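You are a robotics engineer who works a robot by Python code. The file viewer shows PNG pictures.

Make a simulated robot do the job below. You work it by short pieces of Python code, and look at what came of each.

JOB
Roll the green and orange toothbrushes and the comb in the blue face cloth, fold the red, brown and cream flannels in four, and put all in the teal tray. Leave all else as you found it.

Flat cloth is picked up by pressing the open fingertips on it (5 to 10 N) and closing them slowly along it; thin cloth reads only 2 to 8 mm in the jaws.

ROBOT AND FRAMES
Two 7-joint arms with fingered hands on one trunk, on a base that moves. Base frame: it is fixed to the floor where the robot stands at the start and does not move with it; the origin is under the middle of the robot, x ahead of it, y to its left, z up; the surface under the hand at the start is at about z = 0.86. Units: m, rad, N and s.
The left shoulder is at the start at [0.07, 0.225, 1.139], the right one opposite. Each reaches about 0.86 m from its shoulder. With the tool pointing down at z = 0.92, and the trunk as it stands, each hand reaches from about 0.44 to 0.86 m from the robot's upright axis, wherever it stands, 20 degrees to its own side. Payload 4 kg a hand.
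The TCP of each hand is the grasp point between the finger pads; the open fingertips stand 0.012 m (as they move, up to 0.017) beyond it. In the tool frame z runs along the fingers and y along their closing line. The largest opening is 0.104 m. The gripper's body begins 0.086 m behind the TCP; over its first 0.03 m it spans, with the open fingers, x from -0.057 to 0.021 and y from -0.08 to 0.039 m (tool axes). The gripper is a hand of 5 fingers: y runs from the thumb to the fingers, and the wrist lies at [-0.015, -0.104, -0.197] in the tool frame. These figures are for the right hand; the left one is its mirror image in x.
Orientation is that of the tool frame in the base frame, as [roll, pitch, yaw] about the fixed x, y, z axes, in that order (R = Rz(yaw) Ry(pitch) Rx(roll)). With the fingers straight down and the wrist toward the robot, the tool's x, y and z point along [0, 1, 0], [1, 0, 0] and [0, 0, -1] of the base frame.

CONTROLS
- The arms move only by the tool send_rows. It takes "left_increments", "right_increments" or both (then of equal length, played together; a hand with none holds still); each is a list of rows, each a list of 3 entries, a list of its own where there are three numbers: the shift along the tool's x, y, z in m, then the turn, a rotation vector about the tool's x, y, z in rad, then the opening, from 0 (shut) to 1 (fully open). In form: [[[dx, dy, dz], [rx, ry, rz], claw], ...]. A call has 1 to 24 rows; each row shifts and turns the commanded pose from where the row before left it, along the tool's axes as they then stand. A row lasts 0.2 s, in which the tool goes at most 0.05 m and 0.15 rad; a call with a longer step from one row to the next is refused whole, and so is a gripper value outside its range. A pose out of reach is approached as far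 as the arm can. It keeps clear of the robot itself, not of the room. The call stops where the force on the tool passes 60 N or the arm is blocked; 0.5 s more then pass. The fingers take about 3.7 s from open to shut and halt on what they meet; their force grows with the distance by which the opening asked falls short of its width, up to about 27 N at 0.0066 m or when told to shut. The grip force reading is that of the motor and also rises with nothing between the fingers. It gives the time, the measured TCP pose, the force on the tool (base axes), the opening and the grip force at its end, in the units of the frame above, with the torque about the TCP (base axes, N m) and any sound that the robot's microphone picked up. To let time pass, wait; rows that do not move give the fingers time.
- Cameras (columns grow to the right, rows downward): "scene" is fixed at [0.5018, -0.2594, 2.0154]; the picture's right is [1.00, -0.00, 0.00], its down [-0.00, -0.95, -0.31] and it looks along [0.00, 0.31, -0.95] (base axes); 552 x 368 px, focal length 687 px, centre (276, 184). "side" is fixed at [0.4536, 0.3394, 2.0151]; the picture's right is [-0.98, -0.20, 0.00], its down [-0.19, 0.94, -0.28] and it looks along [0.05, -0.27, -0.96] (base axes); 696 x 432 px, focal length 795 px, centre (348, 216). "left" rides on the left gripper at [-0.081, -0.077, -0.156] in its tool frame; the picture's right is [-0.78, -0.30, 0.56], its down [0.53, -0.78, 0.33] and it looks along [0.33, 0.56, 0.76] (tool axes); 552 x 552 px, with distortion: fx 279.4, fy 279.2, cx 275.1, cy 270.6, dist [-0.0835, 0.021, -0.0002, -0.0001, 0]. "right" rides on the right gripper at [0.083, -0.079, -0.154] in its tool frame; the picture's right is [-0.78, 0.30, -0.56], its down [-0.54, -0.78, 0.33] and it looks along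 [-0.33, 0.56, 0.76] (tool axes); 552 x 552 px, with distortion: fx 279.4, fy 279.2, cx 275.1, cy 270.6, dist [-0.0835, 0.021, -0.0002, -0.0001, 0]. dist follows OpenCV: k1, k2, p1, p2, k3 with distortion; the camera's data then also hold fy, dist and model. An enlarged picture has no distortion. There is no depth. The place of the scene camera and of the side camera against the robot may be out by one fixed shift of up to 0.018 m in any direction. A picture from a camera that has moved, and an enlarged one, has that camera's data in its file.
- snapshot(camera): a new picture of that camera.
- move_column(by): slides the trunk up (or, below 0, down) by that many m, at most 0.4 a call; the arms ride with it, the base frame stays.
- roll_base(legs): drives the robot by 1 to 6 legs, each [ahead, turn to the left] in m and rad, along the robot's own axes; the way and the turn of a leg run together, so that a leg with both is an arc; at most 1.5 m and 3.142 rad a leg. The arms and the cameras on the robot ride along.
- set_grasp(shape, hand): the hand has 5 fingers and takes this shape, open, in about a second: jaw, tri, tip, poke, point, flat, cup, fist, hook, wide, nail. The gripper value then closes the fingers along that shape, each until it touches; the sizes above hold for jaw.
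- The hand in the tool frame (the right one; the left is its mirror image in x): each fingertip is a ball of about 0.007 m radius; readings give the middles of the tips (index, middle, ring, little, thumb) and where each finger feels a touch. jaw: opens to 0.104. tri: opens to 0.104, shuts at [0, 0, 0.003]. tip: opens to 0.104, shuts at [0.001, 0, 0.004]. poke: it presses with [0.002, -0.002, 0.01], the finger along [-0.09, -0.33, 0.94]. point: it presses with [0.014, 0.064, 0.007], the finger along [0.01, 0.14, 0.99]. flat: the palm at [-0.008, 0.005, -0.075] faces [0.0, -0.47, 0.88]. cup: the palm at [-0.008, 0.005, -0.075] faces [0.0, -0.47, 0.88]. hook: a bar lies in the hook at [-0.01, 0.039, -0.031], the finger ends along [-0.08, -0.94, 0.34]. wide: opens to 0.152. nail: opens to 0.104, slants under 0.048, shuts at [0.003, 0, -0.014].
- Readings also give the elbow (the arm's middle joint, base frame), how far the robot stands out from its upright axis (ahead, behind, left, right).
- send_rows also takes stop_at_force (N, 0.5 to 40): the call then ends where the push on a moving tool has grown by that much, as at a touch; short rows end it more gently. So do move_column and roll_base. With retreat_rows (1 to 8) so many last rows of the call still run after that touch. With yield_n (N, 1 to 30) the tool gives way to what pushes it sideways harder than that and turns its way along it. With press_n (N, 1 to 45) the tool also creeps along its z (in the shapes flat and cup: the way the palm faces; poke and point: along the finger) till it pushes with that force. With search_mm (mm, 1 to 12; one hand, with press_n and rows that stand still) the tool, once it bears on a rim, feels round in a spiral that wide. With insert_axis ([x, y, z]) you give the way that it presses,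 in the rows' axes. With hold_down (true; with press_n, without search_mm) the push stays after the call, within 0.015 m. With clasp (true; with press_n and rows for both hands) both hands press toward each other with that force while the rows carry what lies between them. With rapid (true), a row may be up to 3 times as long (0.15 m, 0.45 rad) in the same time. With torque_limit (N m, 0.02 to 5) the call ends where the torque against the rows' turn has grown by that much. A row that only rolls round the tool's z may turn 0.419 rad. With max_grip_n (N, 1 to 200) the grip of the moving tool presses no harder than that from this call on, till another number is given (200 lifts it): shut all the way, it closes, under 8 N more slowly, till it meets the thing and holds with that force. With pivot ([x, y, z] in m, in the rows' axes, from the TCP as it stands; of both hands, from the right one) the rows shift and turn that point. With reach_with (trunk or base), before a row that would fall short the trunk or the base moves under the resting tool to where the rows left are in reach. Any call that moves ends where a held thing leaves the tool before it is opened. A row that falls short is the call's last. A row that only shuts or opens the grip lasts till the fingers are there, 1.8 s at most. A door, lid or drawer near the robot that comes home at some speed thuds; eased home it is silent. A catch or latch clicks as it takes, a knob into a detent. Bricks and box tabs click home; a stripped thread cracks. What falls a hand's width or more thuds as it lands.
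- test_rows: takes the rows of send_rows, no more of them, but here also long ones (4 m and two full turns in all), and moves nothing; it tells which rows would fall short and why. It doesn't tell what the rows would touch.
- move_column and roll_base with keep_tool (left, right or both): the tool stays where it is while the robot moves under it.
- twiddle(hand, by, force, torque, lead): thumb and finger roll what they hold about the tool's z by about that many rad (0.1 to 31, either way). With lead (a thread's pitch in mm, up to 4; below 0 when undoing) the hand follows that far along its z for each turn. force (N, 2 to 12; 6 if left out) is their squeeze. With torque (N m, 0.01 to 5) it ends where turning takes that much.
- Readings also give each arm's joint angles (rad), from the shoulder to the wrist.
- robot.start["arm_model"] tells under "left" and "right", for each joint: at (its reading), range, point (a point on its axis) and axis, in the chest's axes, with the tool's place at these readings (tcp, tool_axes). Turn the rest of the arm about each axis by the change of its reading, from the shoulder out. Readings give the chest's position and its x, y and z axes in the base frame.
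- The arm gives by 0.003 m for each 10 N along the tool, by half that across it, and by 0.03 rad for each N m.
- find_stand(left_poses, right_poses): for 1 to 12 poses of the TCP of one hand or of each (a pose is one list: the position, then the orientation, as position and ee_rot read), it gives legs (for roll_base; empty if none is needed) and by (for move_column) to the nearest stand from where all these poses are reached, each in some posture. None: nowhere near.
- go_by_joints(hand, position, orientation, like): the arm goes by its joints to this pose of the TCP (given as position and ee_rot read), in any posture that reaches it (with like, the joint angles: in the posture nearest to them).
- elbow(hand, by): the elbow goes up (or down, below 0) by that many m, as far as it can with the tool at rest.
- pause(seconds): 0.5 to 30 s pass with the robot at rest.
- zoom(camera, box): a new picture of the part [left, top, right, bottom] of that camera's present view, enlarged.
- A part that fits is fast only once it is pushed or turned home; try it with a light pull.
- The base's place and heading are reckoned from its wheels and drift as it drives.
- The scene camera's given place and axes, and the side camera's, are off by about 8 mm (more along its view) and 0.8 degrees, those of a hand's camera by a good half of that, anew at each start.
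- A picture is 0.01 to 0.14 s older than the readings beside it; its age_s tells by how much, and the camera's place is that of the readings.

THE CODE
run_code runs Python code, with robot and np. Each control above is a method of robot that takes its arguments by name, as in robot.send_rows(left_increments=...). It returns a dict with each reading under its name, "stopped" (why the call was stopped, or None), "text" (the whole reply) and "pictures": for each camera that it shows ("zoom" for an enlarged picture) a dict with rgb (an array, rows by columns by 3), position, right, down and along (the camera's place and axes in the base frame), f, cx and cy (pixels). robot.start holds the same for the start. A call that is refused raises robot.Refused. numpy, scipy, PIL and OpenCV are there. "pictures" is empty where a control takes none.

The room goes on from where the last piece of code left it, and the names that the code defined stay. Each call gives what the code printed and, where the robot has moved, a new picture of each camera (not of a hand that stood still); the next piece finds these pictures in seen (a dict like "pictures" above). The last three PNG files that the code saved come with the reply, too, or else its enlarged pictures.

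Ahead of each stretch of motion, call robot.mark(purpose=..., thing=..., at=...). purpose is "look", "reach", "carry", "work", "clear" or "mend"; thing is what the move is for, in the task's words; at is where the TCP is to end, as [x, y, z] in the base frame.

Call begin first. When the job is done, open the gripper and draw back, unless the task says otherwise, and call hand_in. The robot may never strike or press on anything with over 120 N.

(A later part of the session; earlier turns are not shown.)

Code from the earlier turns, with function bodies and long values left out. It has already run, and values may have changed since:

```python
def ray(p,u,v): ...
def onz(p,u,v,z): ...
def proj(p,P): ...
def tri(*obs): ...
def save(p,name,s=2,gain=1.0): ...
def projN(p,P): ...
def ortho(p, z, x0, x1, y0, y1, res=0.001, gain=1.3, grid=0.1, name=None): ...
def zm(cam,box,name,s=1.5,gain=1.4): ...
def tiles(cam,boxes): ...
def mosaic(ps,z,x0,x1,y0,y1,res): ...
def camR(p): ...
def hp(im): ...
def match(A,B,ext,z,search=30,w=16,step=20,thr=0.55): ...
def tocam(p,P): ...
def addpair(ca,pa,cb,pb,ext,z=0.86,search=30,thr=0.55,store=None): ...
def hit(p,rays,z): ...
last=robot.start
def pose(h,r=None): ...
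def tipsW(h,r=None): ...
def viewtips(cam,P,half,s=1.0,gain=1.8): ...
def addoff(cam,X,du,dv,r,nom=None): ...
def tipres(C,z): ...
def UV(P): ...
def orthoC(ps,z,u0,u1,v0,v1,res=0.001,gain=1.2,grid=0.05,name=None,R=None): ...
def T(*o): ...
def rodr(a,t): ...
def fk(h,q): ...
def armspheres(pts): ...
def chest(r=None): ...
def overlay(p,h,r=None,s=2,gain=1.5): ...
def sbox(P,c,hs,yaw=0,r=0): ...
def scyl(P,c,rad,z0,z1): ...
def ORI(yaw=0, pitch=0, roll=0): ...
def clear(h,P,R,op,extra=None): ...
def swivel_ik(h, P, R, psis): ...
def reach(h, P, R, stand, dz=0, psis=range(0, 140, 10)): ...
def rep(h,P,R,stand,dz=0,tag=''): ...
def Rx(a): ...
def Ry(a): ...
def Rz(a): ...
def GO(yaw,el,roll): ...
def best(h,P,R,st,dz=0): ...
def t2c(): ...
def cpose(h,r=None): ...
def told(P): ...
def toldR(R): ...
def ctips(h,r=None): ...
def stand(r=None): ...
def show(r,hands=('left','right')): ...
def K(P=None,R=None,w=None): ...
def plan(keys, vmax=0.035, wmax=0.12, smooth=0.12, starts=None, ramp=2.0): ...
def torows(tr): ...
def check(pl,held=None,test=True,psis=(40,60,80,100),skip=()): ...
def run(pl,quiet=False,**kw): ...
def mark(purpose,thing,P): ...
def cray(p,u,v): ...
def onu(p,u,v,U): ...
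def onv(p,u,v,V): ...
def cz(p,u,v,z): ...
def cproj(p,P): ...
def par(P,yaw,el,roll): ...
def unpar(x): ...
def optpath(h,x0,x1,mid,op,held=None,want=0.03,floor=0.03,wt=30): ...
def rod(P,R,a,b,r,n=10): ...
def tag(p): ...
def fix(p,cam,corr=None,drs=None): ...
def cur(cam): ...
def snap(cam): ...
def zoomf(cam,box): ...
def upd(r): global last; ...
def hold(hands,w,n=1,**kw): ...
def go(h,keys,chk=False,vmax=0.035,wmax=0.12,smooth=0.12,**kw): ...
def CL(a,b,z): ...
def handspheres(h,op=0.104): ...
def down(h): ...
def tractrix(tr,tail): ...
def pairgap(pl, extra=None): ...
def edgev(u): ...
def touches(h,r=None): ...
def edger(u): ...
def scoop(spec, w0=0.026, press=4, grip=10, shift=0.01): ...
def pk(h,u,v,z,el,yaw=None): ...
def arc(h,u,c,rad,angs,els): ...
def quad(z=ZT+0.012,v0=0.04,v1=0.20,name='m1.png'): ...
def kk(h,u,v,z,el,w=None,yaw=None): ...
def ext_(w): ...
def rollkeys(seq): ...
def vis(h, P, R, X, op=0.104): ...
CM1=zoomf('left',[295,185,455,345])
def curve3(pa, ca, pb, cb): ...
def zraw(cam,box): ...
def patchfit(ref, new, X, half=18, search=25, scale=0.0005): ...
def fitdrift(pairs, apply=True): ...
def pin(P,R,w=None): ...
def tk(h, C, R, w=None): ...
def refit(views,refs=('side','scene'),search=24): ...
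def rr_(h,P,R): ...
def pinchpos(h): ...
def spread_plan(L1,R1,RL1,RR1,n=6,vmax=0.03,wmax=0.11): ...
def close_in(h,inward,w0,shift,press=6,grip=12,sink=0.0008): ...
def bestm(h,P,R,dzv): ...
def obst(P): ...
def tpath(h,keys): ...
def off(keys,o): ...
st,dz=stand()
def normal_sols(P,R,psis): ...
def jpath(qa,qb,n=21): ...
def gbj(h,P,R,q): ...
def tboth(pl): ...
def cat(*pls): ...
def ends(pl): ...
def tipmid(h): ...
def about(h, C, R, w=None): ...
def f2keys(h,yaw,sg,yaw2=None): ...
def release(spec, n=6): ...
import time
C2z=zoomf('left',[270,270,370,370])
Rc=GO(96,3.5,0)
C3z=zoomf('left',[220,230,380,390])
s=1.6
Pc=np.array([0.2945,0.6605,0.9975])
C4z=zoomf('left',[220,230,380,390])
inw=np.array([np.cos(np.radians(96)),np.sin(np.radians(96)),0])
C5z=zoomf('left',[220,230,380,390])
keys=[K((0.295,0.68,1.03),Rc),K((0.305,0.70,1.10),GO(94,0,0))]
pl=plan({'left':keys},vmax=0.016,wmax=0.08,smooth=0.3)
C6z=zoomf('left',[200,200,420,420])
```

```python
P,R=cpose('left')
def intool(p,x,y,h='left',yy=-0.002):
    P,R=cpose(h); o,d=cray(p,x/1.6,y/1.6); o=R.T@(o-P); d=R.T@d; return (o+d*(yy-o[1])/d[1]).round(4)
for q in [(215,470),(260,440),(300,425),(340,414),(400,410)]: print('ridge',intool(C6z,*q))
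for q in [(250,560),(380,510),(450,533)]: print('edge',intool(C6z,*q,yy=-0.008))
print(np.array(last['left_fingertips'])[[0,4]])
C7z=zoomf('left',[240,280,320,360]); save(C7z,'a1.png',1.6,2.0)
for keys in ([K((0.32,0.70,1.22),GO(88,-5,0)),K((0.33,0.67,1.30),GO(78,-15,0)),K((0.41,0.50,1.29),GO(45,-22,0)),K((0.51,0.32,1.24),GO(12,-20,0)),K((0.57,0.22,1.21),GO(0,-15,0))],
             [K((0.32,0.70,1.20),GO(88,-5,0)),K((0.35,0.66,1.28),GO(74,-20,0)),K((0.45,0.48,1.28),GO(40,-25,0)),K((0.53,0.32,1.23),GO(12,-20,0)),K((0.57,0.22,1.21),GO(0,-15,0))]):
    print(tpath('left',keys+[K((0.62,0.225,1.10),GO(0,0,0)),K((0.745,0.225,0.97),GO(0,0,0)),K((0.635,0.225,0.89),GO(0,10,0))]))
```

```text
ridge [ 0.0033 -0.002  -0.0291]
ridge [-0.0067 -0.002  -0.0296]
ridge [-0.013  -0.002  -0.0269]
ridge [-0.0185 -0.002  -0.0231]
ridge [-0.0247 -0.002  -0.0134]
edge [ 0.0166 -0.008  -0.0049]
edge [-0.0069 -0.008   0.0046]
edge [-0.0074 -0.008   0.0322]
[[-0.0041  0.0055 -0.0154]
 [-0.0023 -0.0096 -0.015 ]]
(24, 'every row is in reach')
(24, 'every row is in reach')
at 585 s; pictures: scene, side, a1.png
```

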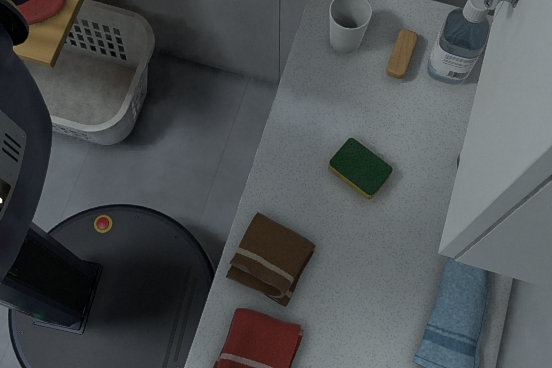

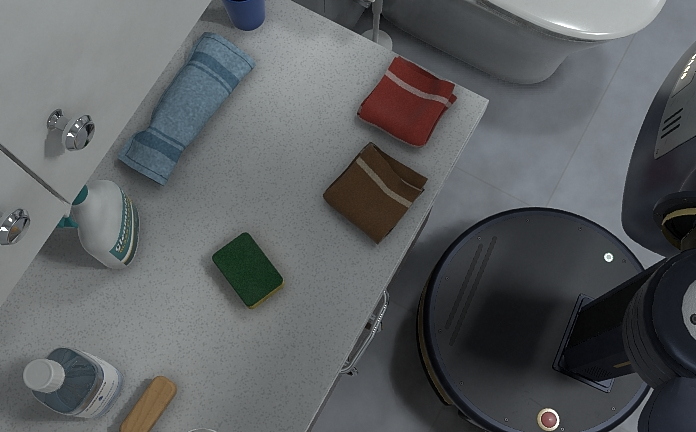

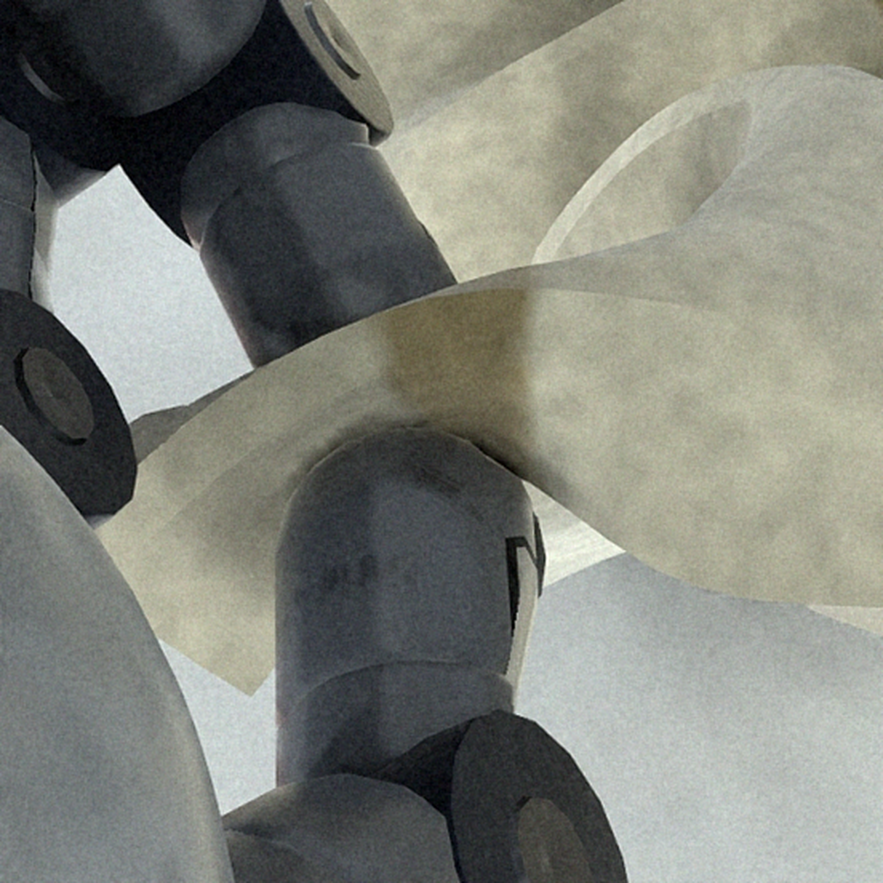

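```python
keys=[K((0.32,0.70,1.20),GO(88,-5,0)),K((0.345,0.665,1.285),GO(74,-18,0)),K((0.44,0.48,1.285),GO(40,-22,0)),K((0.52,0.32,1.24),GO(12,-18,0)),K((0.555,0.21,1.21),GO(0,-12,0))]
print(tpath('left',keys+[K((0.62,0.225,1.10),GO(0,0,0)),K((0.745,0.225,0.97),GO(0,0,0)),K((0.635,0.225,0.89),GO(0,10,0))]))
pl=plan({'left':keys},vmax=0.024,wmax=0.08,smooth=0.5,ramp=4); check(pl)
```

```text
(24, 'every row is in reach')
left 34 rows; hand {} low 0.2440 arm {} joint margin 0.37
  test: every row is in reach
left fingertips at the last pose, as now bent (base frame): [[0.6, 0.024, 1.222], [0.605, 0.037, 1.266], [0.61, 0.052, 1.273], [0.613, 0.064, 1.279], [0.586, 0.031, 1.226]]
at 585 s; pictures: scene, side
```

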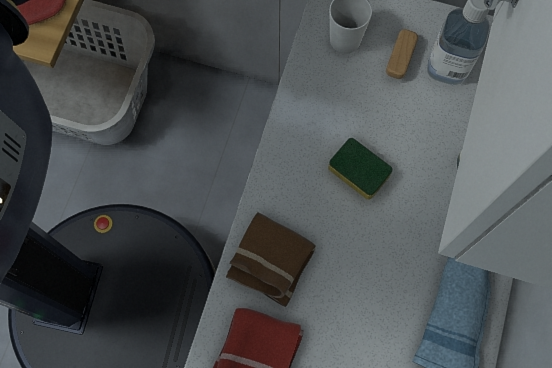

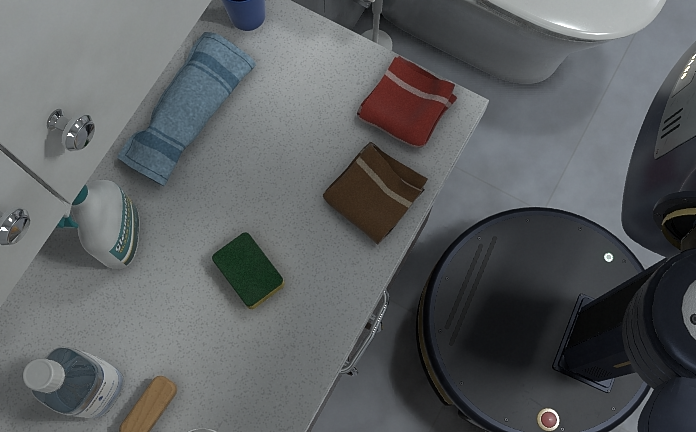

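```python
r=run(pl)
print(last['left_joint angles'])
time.sleep(1.0)
D1=zoomf('right',[0,0,300,300]); save(D1,'a1.png',1.6,1.5)
D2=zoomf('left',[170,170,500,500]); save(D2,'a2.png',1.6,1.5)
```

```text
t 592.8 stopped: None
 left: P [0.5545 0.21   1.2093] yaw/el/roll -0.1 -12.1 0.1 F [0.1, -0.8, 1.6] w 0.0004 g 11.9 elbow [0.36 0.5  1.38]
[1.475, 0.834, -1.379, 2.103, 1.176, -1.534, 1.154]
at 596 s; pictures: scene, left, side, a1.png, a2.png
```

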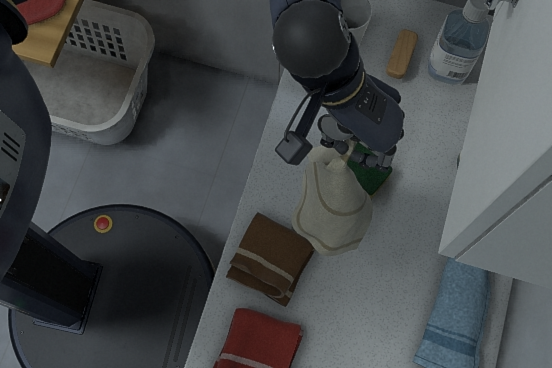

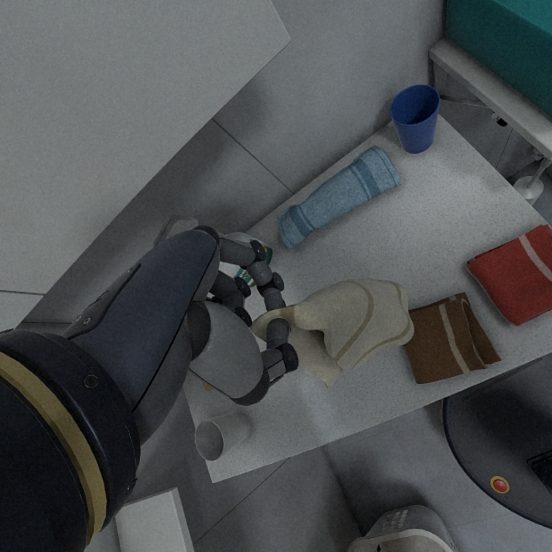

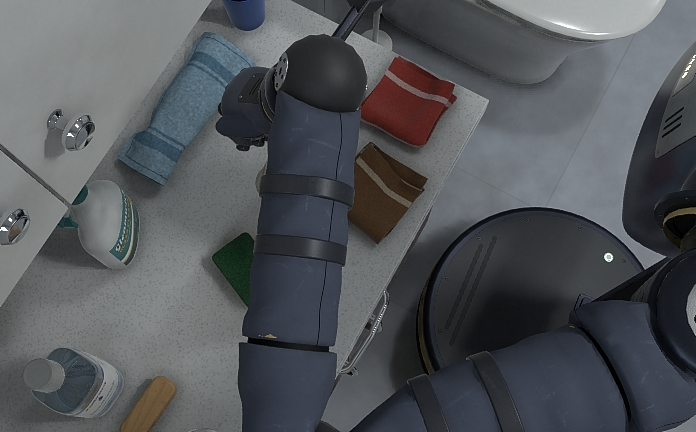

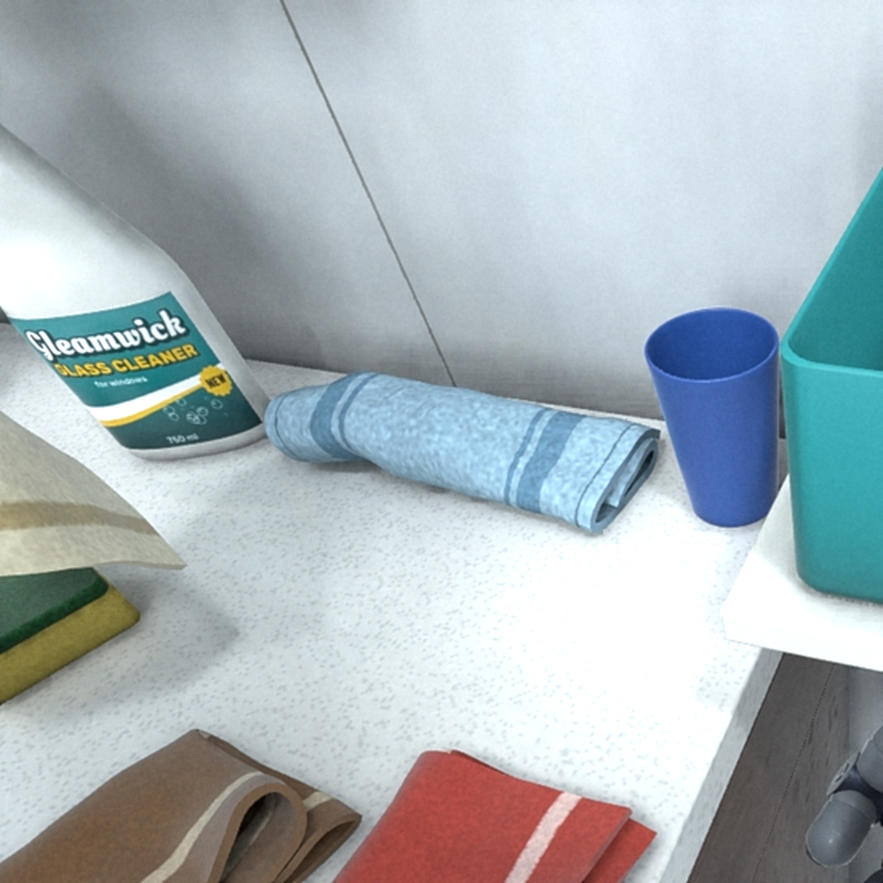

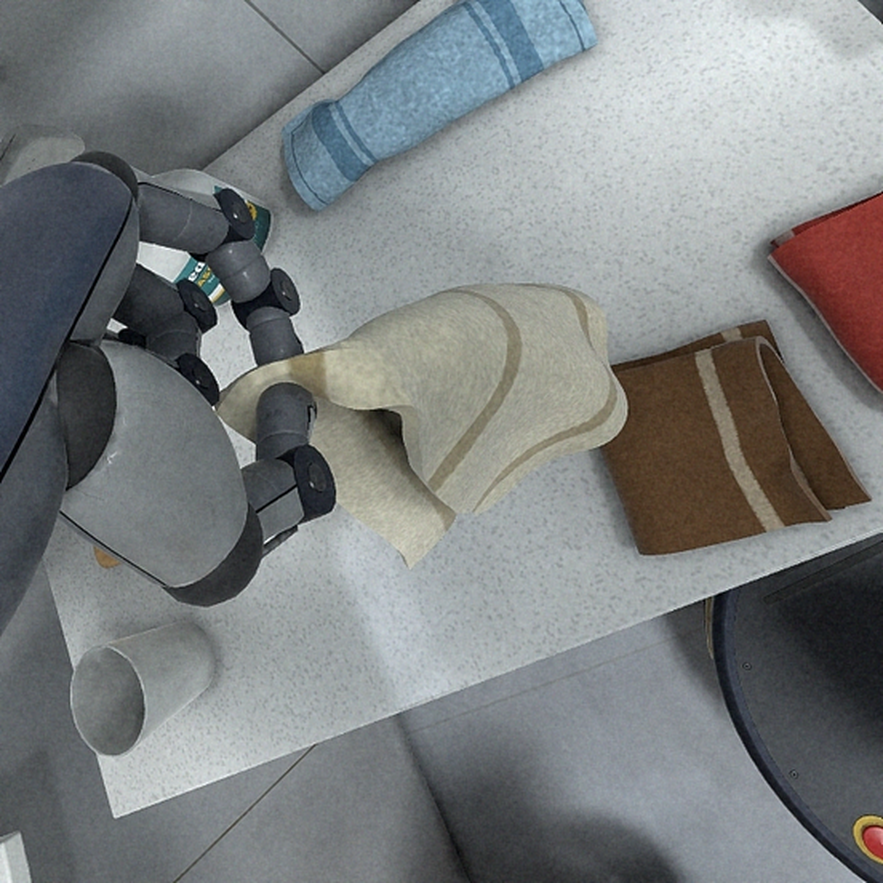

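```python
D3=zoomf('scene',[270,135,400,265]); save(D3,'a1.png',1.6,1.5)
D4=zoomf('left',[260,260,420,420]); save(D4,'a2.png',1.6,1.7)
D5=fix(tag(robot.snapshot(camera='right')['pictures']['right']),'right'); save(D5,'a3.png',1.6,1.4)
```

```text
at 599 s; pictures: a1.png, a2.png, a3.png
```

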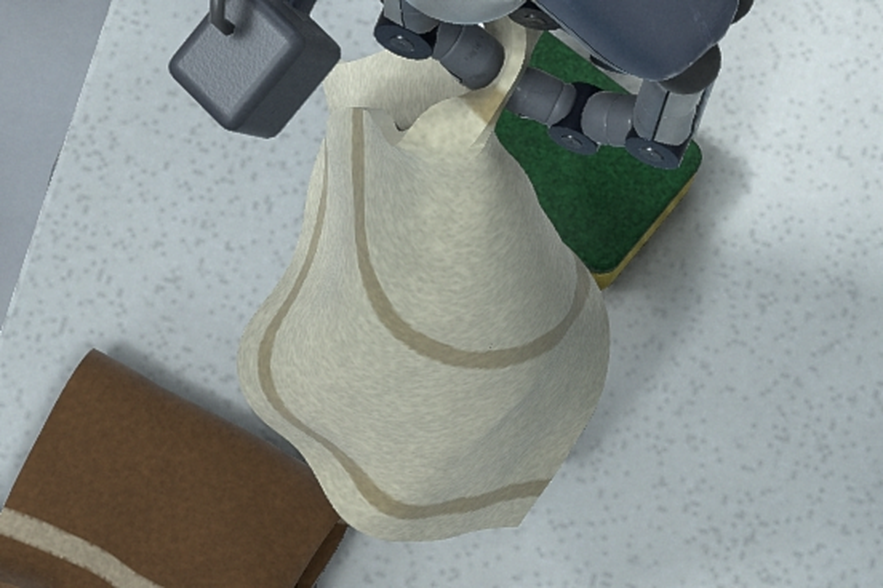

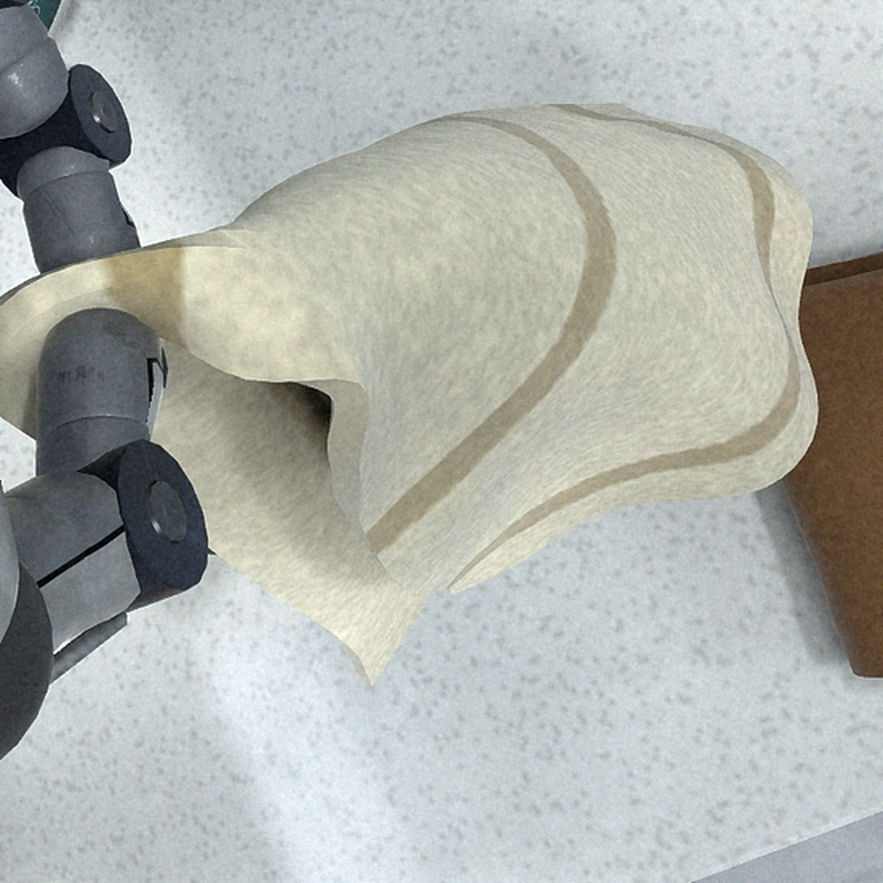

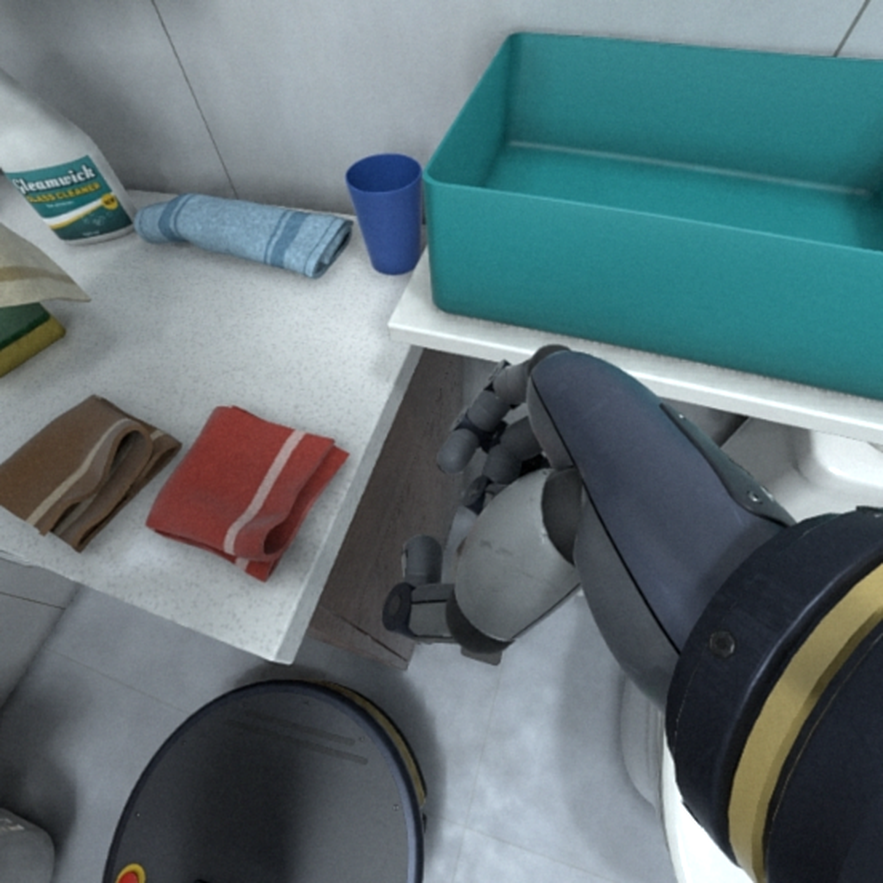

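```python
s=1.6
def TT(*a): 
    X,e=T(*[(p,x/s,y/s) for p,x,y in a]); return X.round(4),e
print('mid stripe end',TT((D3,358,108),(D4,372,548)))
print('other corner',TT((D3,327,65),(D4,372,683)))
print('low corner',TT((D3,520,525),(D5,88,299)))
print('edge kink',TT((D3,398,146),(D4,355,385)))
sc_=[(358,110),(358,180),(365,270),(400,330),(480,360),(560,330),(585,280)]
lf_=[(372,545),(450,475),(540,380),(595,290),(597,220),(560,160),(500,125),(455,120)]
print(curve3(D3,np.array(sc_)/s,D4,np.array(lf_)/s).round(3))
sc_=[(326,150),(322,220),(295,290),(265,360),(285,420),(340,460),(400,512),(480,500)]
lf_=[(450,585),(500,535),(560,497),(660,465),(750,440),(792,390),(780,320),(762,230),(745,165),(690,135),(560,107)]
print(curve3(D3,np.array(sc_)/s,D4,np.array(lf_)/s).round(3))
print(D3['position'],D4['position'],pinchpos('left'))
```

```text
mid stripe end (array([0.5195, 0.2143, 1.1416]), [0.0002, 0.0002])
other corner (array([0.4926, 0.3093, 0.9245]), [0.0018, 0.0018])
low corner (array([0.6052, 0.1576, 0.9406]), [0.0013, 0.0013])
edge kink (array([0.5359, 0.1844, 1.2031]), [0.0001, 0.0001])
[[ 0.52   0.213  1.144  0.   ]
 [ 0.532  0.138  1.3    0.   ]
 [ 0.536  0.155  1.182  0.   ]
 [ 0.549  0.159  1.12   0.   ]
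 [ 0.575  0.164  1.096  0.   ]
 [ 0.593  0.181  1.079  0.01 ]
 [ 0.149 -3.257 11.465  0.002]]
[[0.509 0.234 1.041 0.   ]
 [0.514 0.213 1.037 0.   ]
 [0.521 0.136 1.205 0.   ]
 [0.509 0.168 1.013 0.   ]
 [0.521 0.15  1.014 0.   ]
 [0.542 0.142 1.018 0.   ]
 [0.565 0.136 0.997 0.   ]
 [0.59  0.153 0.976 0.   ]]
[ 0.5026 -0.2667  2.0005] [ 0.5265 -0.0333  1.388 ] [0.5568 0.2099 1.2201]
at 599 s; pictures: none, as the robot has not moved
```

```python
for Pp in [(0.56,0.21,1.21),(0.58,0.30,1.21),(0.60,0.15,1.19)]:
    print(Pp)
    for yaw in (40,20,0,-20,-40,-60):
        print(' yaw',yaw,[(el,roll,bestm('left',Pp,GO(yaw,el,roll),dz)) for el in (-30,0,25) for roll in (20,40,60)].__repr__().replace('np.float64',''))
print('right')
for Pp in [(0.53,0.19,1.0),(0.56,0.12,1.0)]:
    print(Pp)
    for yaw in (0,-30,-60,-90):
        print(' yaw',yaw,[(el,roll,bestm('right',Pp,GO(yaw,el,roll),dz)) for el in (0,) for roll in (30,55,75,90)].__repr__().replace('np.float64',''))
o,d=cray(D4,372/s,683/s); d/=np.linalg.norm(d)
for t in (0.34,0.36,0.38,0.40,0.42): X=o+d*t; print(t,X.round(3),np.linalg.norm(X-pinchpos('left')).round(3))
```

```text
(0.56, 0.21, 1.21)
 yaw 40 [(-30, 20, (0.45)), (-30, 40, (0.22)), (-30, 60, (-0.01)), (0, 20, (0.29)), (0, 40, (0.05)), (0, 60, (-0.18)), (25, 20, (-0.04)), (25, 40, (-0.21)), (25, 60, (-0.25))]
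 yaw 20 [(-30, 20, (0.46)), (-30, 40, (0.29)), (-30, 60, (0.08)), (0, 20, (0.44)), (0, 40, (0.16)), (0, 60, (-0.09)), (25, 20, (0.1)), (25, 40, (-0.02)), (25, 60, (-0.04))]
 yaw 0 [(-30, 20, (0.46)), (-30, 40, (0.39)), (-30, 60, (0.18)), (0, 20, (0.32)), (0, 40, (0.3)), (0, 60, (0.01)), (25, 20, (0.1)), (25, 40, (0.2)), (25, 60, (0.2))]
 yaw -20 [(-30, 20, (0.45)), (-30, 40, (0.5)), (-30, 60, (0.29)), (0, 20, (0.24)), (0, 40, (0.23)), (0, 60, (0.16)), (25, 20, (0.03)), (25, 40, (0.08)), (25, 60, (0.22))]
 yaw -40 [(-30, 20, (0.53)), (-30, 40, (0.43)), (-30, 60, (0.3)), (0, 20, (0.23)), (0, 40, (0.12)), (0, 60, (0.09)), (25, 20, (0.07)), (25, 40, (0.0)), (25, 60, (0.06))]
 yaw -60 [(-30, 20, (0.52)), (-30, 40, (0.31)), (-30, 60, (0.14)), (0, 20, (0.29)), (0, 40, (0.1)), (0, 60, (0.01)), (25, 20, (0.23)), (25, 40, (0.07)), (25, 60, (0.03))]
(0.58, 0.3, 1.21)
 yaw 40 [(-30, 20, (0.35)), (-30, 40, (0.26)), (-30, 60, (0.04)), (0, 20, (0.38)), (0, 40, (0.13)), (0, 60, (-0.11)), (25, 20, (0.07)), (25, 40, (-0.07)), (25, 60, (-0.09))]
 yaw 20 [(-30, 20, (0.35)), (-30, 40, (0.35)), (-30, 60, (0.15)), (0, 20, (0.33)), (0, 40, (0.26)), (0, 60, (-0.01)), (25, 20, (0.23)), (25, 40, (0.14)), (25, 60, (0.13))]
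 yaw 0 [(-30, 20, (0.41)), (-30, 40, (0.41)), (-30, 60, (0.27)), (0, 20, (0.34)), (0, 40, (0.35)), (0, 60, (0.12)), (25, 20, (0.11)), (25, 40, (0.21)), (25, 60, (0.38))]
 yaw -20 [(-30, 20, (0.5)), (-30, 40, (0.38)), (-30, 60, (0.38)), (0, 20, (0.3)), (0, 40, (0.23)), (0, 60, (0.23)), (25, 20, (0.11)), (25, 40, (0.08)), (25, 60, (0.17))]
 yaw -40 [(-30, 20, (0.61)), (-30, 40, (0.43)), (-30, 60, (0.27)), (0, 20, (0.34)), (0, 40, (0.17)), (0, 60, (0.1)), (25, 20, (0.22)), (25, 40, (0.09)), (25, 60, (0.08))]
 yaw -60 [(-30, 20, (0.57)), (-30, 40, (0.34)), (-30, 60, (0.16)), (0, 20, (0.43)), (0, 40, (0.21)), (0, 60, (0.09)), (25, 20, (0.42)), (25, 40, (0.23)), (25, 60, (0.14))]
(0.6, 0.15, 1.19)
 yaw 40 [(-30, 20, (0.48)), (-30, 40, (0.2)), (-30, 60, (-0.03)), (0, 20, (0.3)), (0, 40, (0.05)), (0, 60, (-0.16)), (25, 20, (-0.0)), (25, 40, (-0.18)), (25, 60, (-0.26))]
 yaw 20 [(-30, 20, (0.5)), (-30, 40, (0.28)), (-30, 60, (0.08)), (0, 20, (0.44)), (0, 40, (0.18)), (0, 60, (-0.05)), (25, 20, (0.13)), (25, 40, (-0.0)), (25, 60, (-0.04))]
 yaw 0 [(-30, 20, (0.51)), (-30, 40, (0.39)), (-30, 60, (0.2)), (0, 20, (0.49)), (0, 40, (0.32)), (0, 60, (0.06)), (25, 20, (0.33)), (25, 40, (0.23)), (25, 60, (0.2))]
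 yaw -20 [(-30, 20, (0.51)), (-30, 40, (0.52)), (-30, 60, (0.32)), (0, 20, (0.44)), (0, 40, (0.46)), (0, 60, (0.21)), (25, 20, (0.22)), (25, 40, (0.31)), (25, 60, (0.48))]
 yaw -40 [(-30, 20, (0.55)), (-30, 40, (0.51)), (-30, 60, (0.47)), (0, 20, (0.41)), (0, 40, (0.33)), (0, 60, (0.33)), (25, 20, (0.22)), (25, 40, (0.19)), (25, 60, (0.28))]
 yaw -60 [(-30, 20, (0.65)), (-30, 40, (0.53)), (-30, 60, (0.37)), (0, 20, (0.44)), (0, 40, (0.28)), (0, 60, (0.2)), (25, 20, (0.34)), (25, 40, (0.21)), (25, 60, (0.2))]
right
(0.53, 0.19, 1.0)
 yaw 0 [(0, 30, (0.63)), (0, 55, (0.72)), (0, 75, (0.61)), (0, 90, (0.7))]
 yaw -30 [(0, 30, (0.38)), (0, 55, (0.49)), (0, 75, (0.21)), (0, 90, (0.43))]
 yaw -60 [(0, 30, (0.11)), (0, 55, (0.22)), (0, 75, (0.11)), (0, 90, (0.2))]
 yaw -90 [(0, 30, (-0.09)), (0, 55, (-0.11)), (0, 75, (-0.23)), (0, 90, -9)]
(0.56, 0.12, 1.0)
 yaw 0 [(0, 30, (0.66)), (0, 55, (0.72)), (0, 75, (0.82)), (0, 90, (0.89))]
 yaw -30 [(0, 30, (0.48)), (0, 55, (0.63)), (0, 75, (0.27)), (0, 90, (0.43))]
 yaw -60 [(0, 30, (0.16)), (0, 55, (0.38)), (0, 75, (0.08)), (0, 90, (0.19))]
 yaw -90 [(0, 30, (0.08)), (0, 55, (0.01)), (0, 75, (-0.0)), (0, 90, (0.0))]
0.34 [0.498 0.252 1.072] 0.164
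0.36 [0.497 0.259 1.054] 0.183
0.38 [0.496 0.267 1.035] 0.203
0.4 [0.496 0.274 1.017] 0.222
0.42 [0.495 0.281 0.998] 0.241
at 599 s; pictures: none, as the robot has not moved
```

```python
Lp=pinchpos('left')
RL=GO(0,-18,48)
RR=GO(-25,0,58)
pl=plan({'left':[about('left',tipmid('left')+[0.01,0.01,0.0],RL)],'right':[tk('right',(0.50,0.01,1.04),RR,0.046)]},vmax=0.03,wmax=0.085)
check(pl); print(pairgap(pl)); print(tboth(pl))
print(tpath('left',[about('left',tipmid('left')+[0.01,0.01,0.0],RL),K((0.60,0.225,1.13),GO(0,0,0)),K((0.62,0.225,1.10),GO(0,0,0)),K((0.745,0.225,0.97),GO(0,0,0)),K((0.635,0.225,0.89),GO(0,10,0))]))
```

```text
left 12 rows; hand {} low 0.3540 arm {} joint margin 0.03
right 12 rows; hand {} low 0.1418 arm {} joint margin 0.27
  test: every row is in reach
left fingertips at the last pose, as now bent (base frame): [[0.612, 0.029, 1.22], [0.609, 0.007, 1.262], [0.615, 0.011, 1.278], [0.618, 0.015, 1.29], [0.6, 0.035, 1.227]]
right fingertips at the last pose, as now bent (base frame): [[0.498, -0.158, 1.041], [0.455, -0.164, 1.05], [0.442, -0.174, 1.04], [0.433, -0.181, 1.032], [0.463, -0.128, 1.041]]
hand gap 0.123 at row 12
None
['every row is in reach', 'left fingertips at the last pose, as now bent (base frame): [[0.612, 0.029, 1.22], [0.609, 0.007, 1.262], [0.615, 0.011, 1.278], [0.618, 0.015, 1.29], [0.6, 0.035, 1.227]]']
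(20, 'every row is in reach')
at 599 s; pictures: scene, side
```

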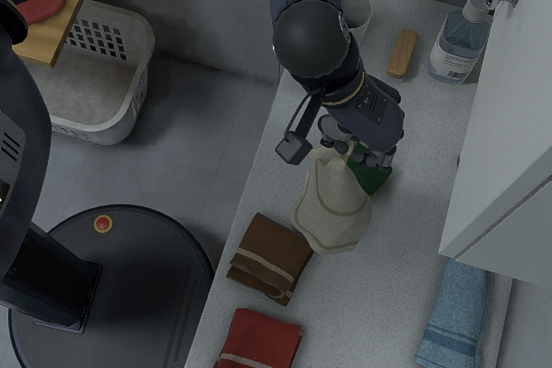

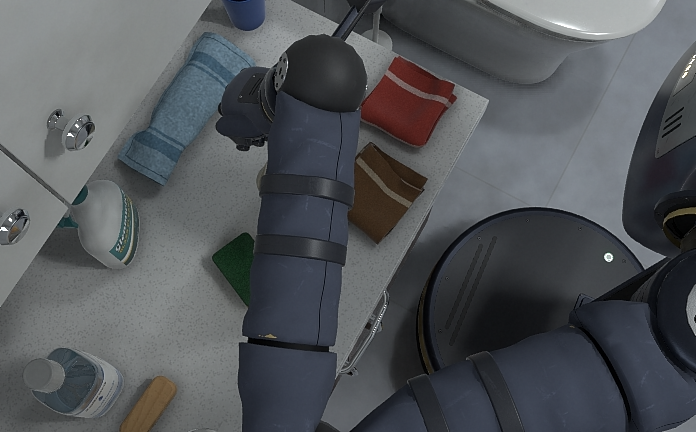

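```python
mark('reach','cream flannel',(0.53,0.17,1.0))
r=run(pl)
print(last['left_joint angles'])
E1=fix(tag(robot.snapshot(camera='right')['pictures']['right']),'right'); save(E1,'a1.png',1.6,1.3)
E2=zoomf('left',[200,200,500,500]); save(E2,'a2.png',1.6,1.6)
```

```text
t 601.5 stopped: None
 left: P [0.5663 0.2285 1.2173] yaw/el/roll 0.3 -18.0 48.0 F [-0.6, 0.9, 1.4] w 0.0004 g 12.1 elbow [0.43 0.37 1.49]
 right: P [0.5045 0.0201 1.0315] yaw/el/roll -25.0 0.1 58.2 F [0.1, -1.4, -2.1] w 0.0441 g 0.0 elbow [ 0.07 -0.26  1.09]
[1.897, 0.354, -1.981, 1.913, 1.22, -1.791, 1.009]
at 603 s; pictures: scene, right, left, side, a1.png, a2.png
```

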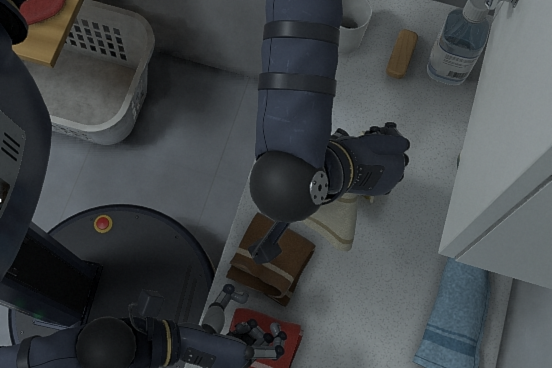

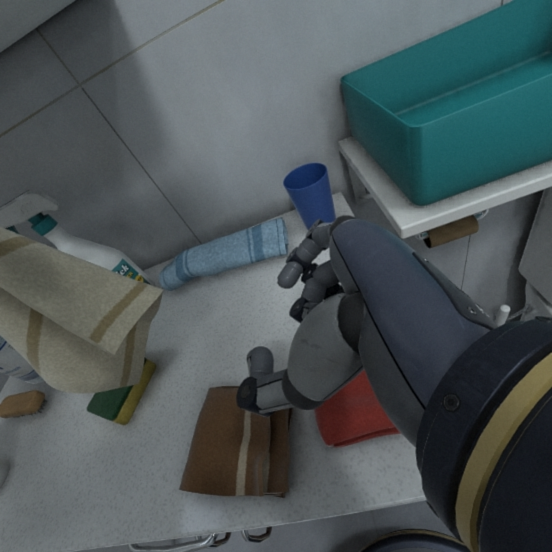

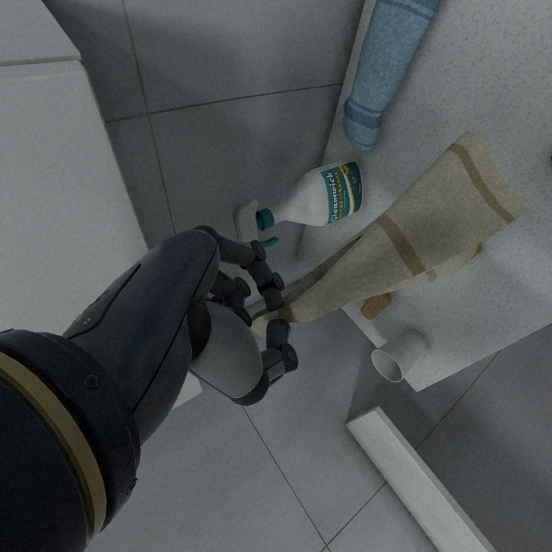

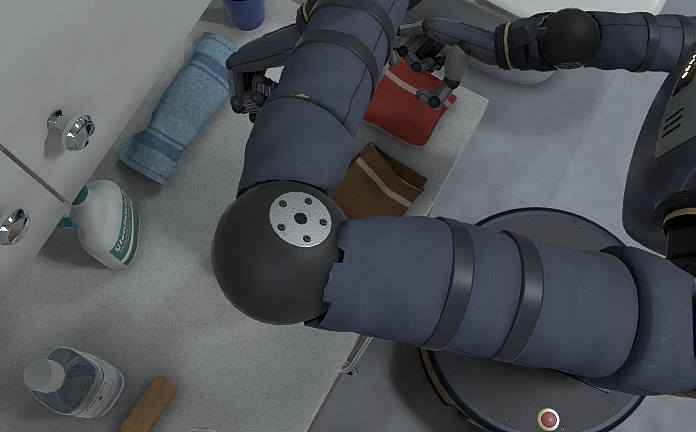

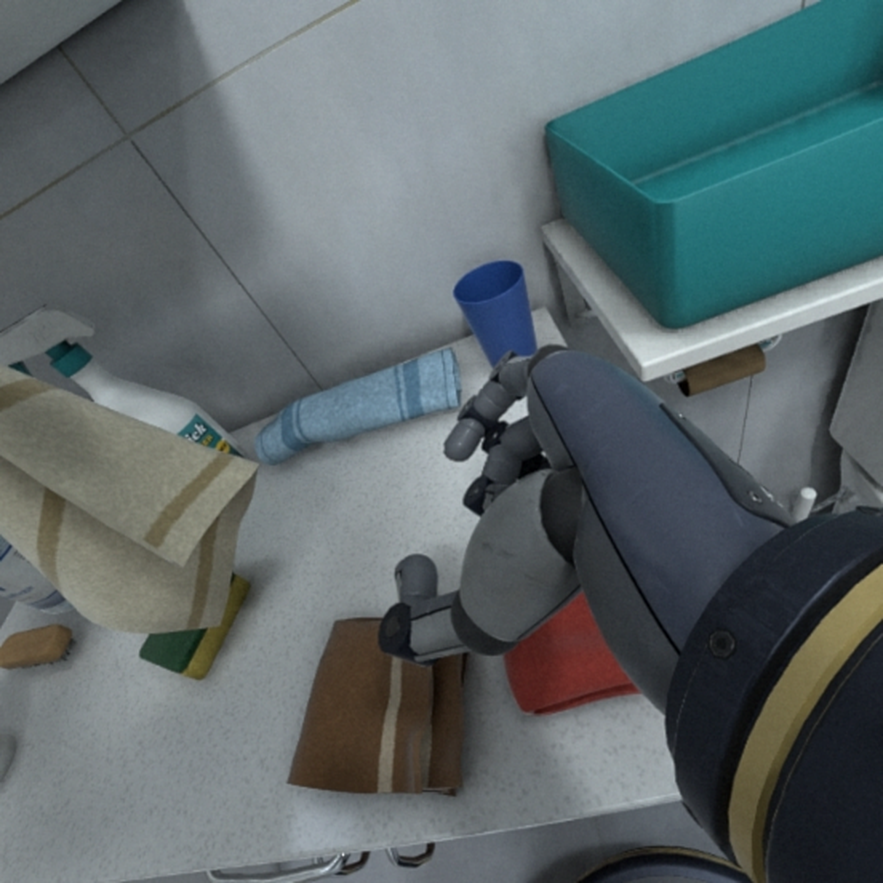

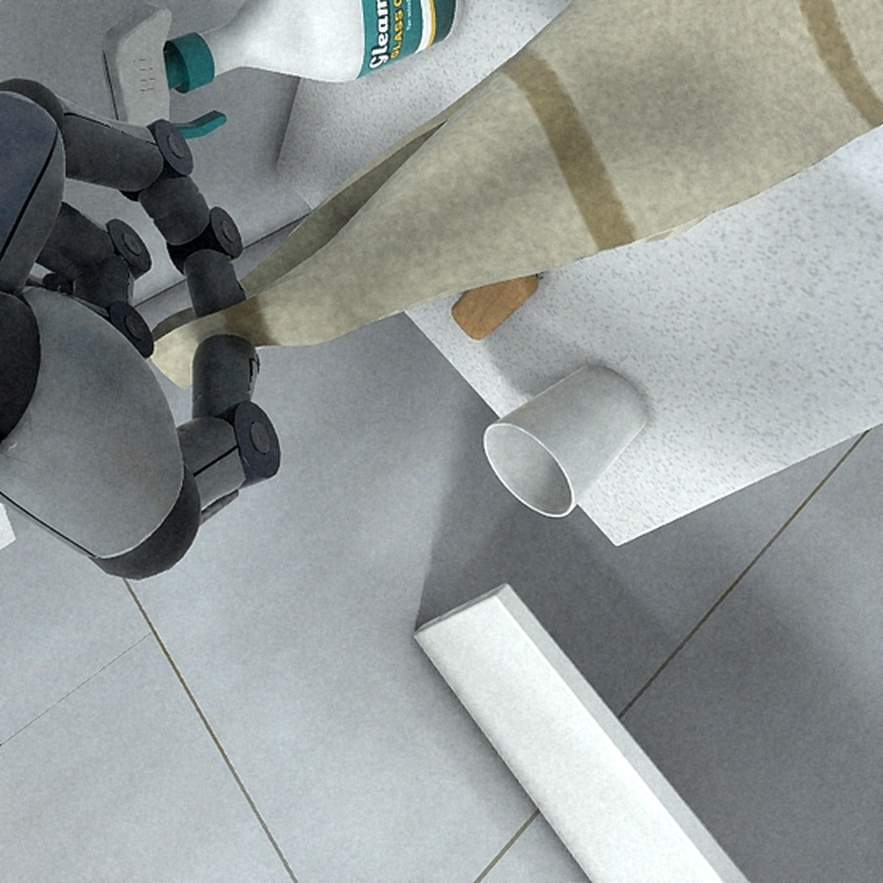

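```python
E1=zoomf('right',[0,220,200,420]); save(E1,'a1.png',1.6,1.5)
E2=zoomf('left',[350,110,550,310]); save(E2,'a2.png',1.6,1.7)
E3=zoomf('scene',[280,170,380,270]); save(E3,'a3.png',1.6,1.5)
```

```text
at 609 s; pictures: a1.png, a2.png, a3.png
```

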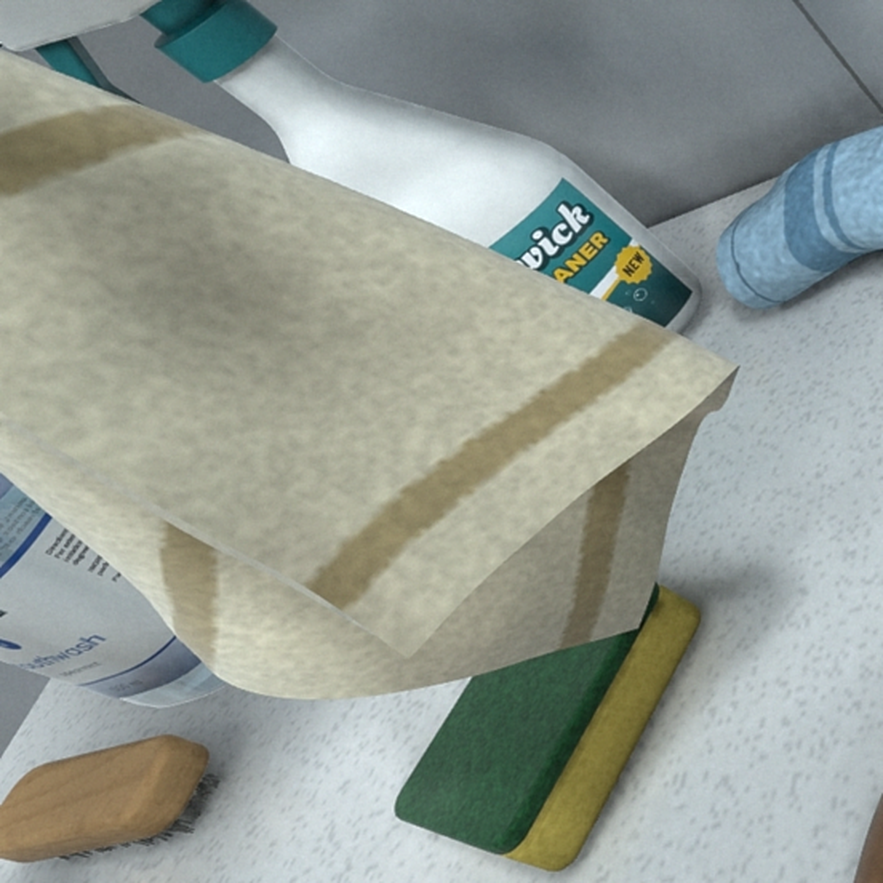

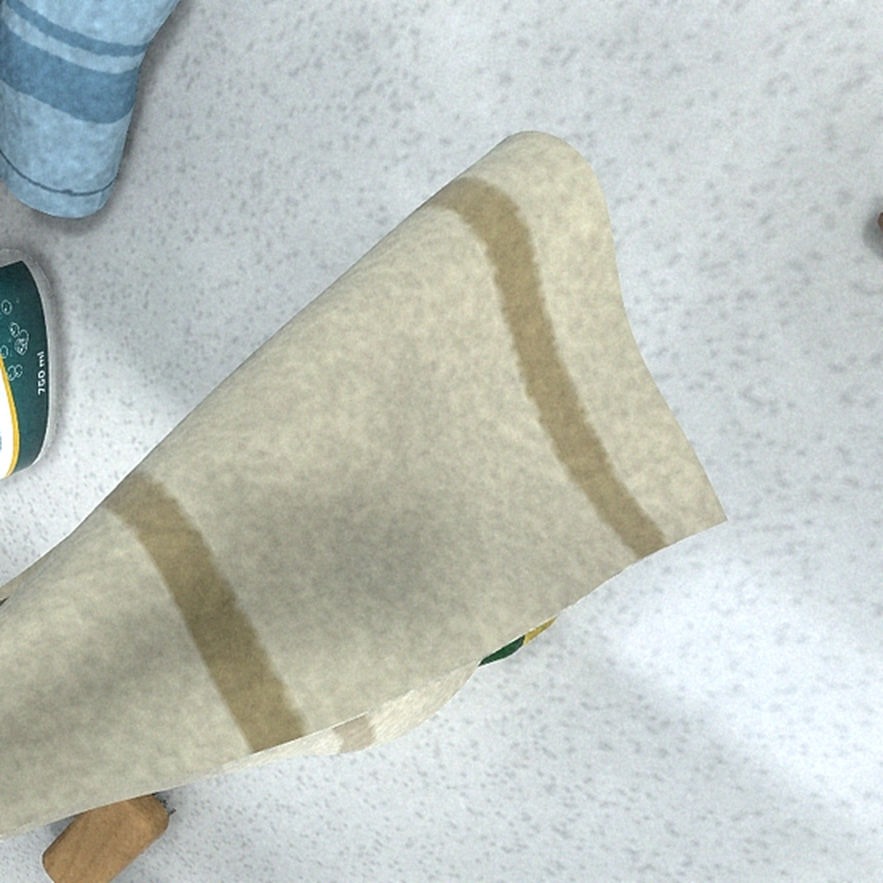

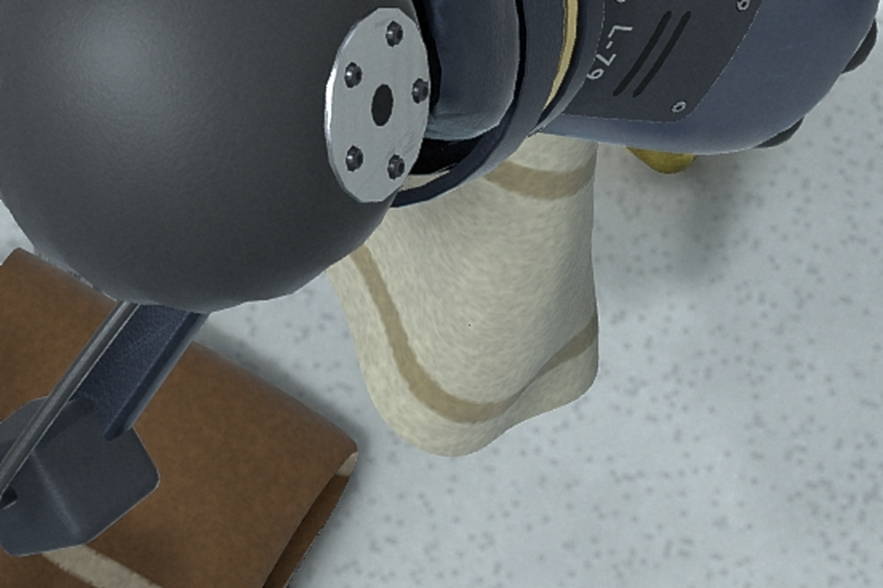

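```python
c=TT((E1,410,657),(E2,727,520)); print('corner',c)
a=TT((E1,340,607),(E2,665,543)); print('stripe lo',a)
b=TT((E1,308,585),(E2,640,557)); print('stripe hi',b)
print(curve3(E1,np.array([(410,657),(460,602),(520,552),(580,502),(640,452),(700,402)])/s,E2,np.array([(727,520),(690,440),(650,370),(625,305),(612,230),(595,175),(560,138)])/s).round(4))
print(curve3(E1,np.array([(410,657),(308,585),(160,517),(60,452)])/s,E2,np.array([(727,520),(640,557),(560,615),(480,662),(400,705),(305,735),(250,752)])/s).round(4))
E4=zoomf('right',[0,220,200,420]); save(E4,'a1.png',1.6,1.5)
E5=zoomf('left',[350,110,550,310]); save(E5,'a2.png',1.6,1.7)
```

```text
corner (array([0.5091, 0.1737, 1.0332]), [0.0063, 0.0063])
stripe lo (array([0.5126, 0.1746, 1.05  ]), [0.0061, 0.0061])
stripe hi (array([0.5137, 0.1751, 1.0573]), [0.0057, 0.0057])
[[0.5091 0.1737 1.0332 0.0126]
 [0.5136 0.1686 1.035  0.0006]
 [0.5259 0.164  1.0294 0.0001]
 [0.5406 0.1599 1.0222 0.    ]
 [0.5557 0.1535 1.0157 0.0001]
 [0.5699 0.1436 1.0109 0.    ]]
[[0.5216 0.2097 1.0122 0.0001]
 [0.5215 0.2004 1.0461 0.    ]
 [0.525  0.2069 1.0739 0.    ]
 [0.5287 0.2079 1.0936 0.    ]]
at 611 s; pictures: a1.png, a2.png
```

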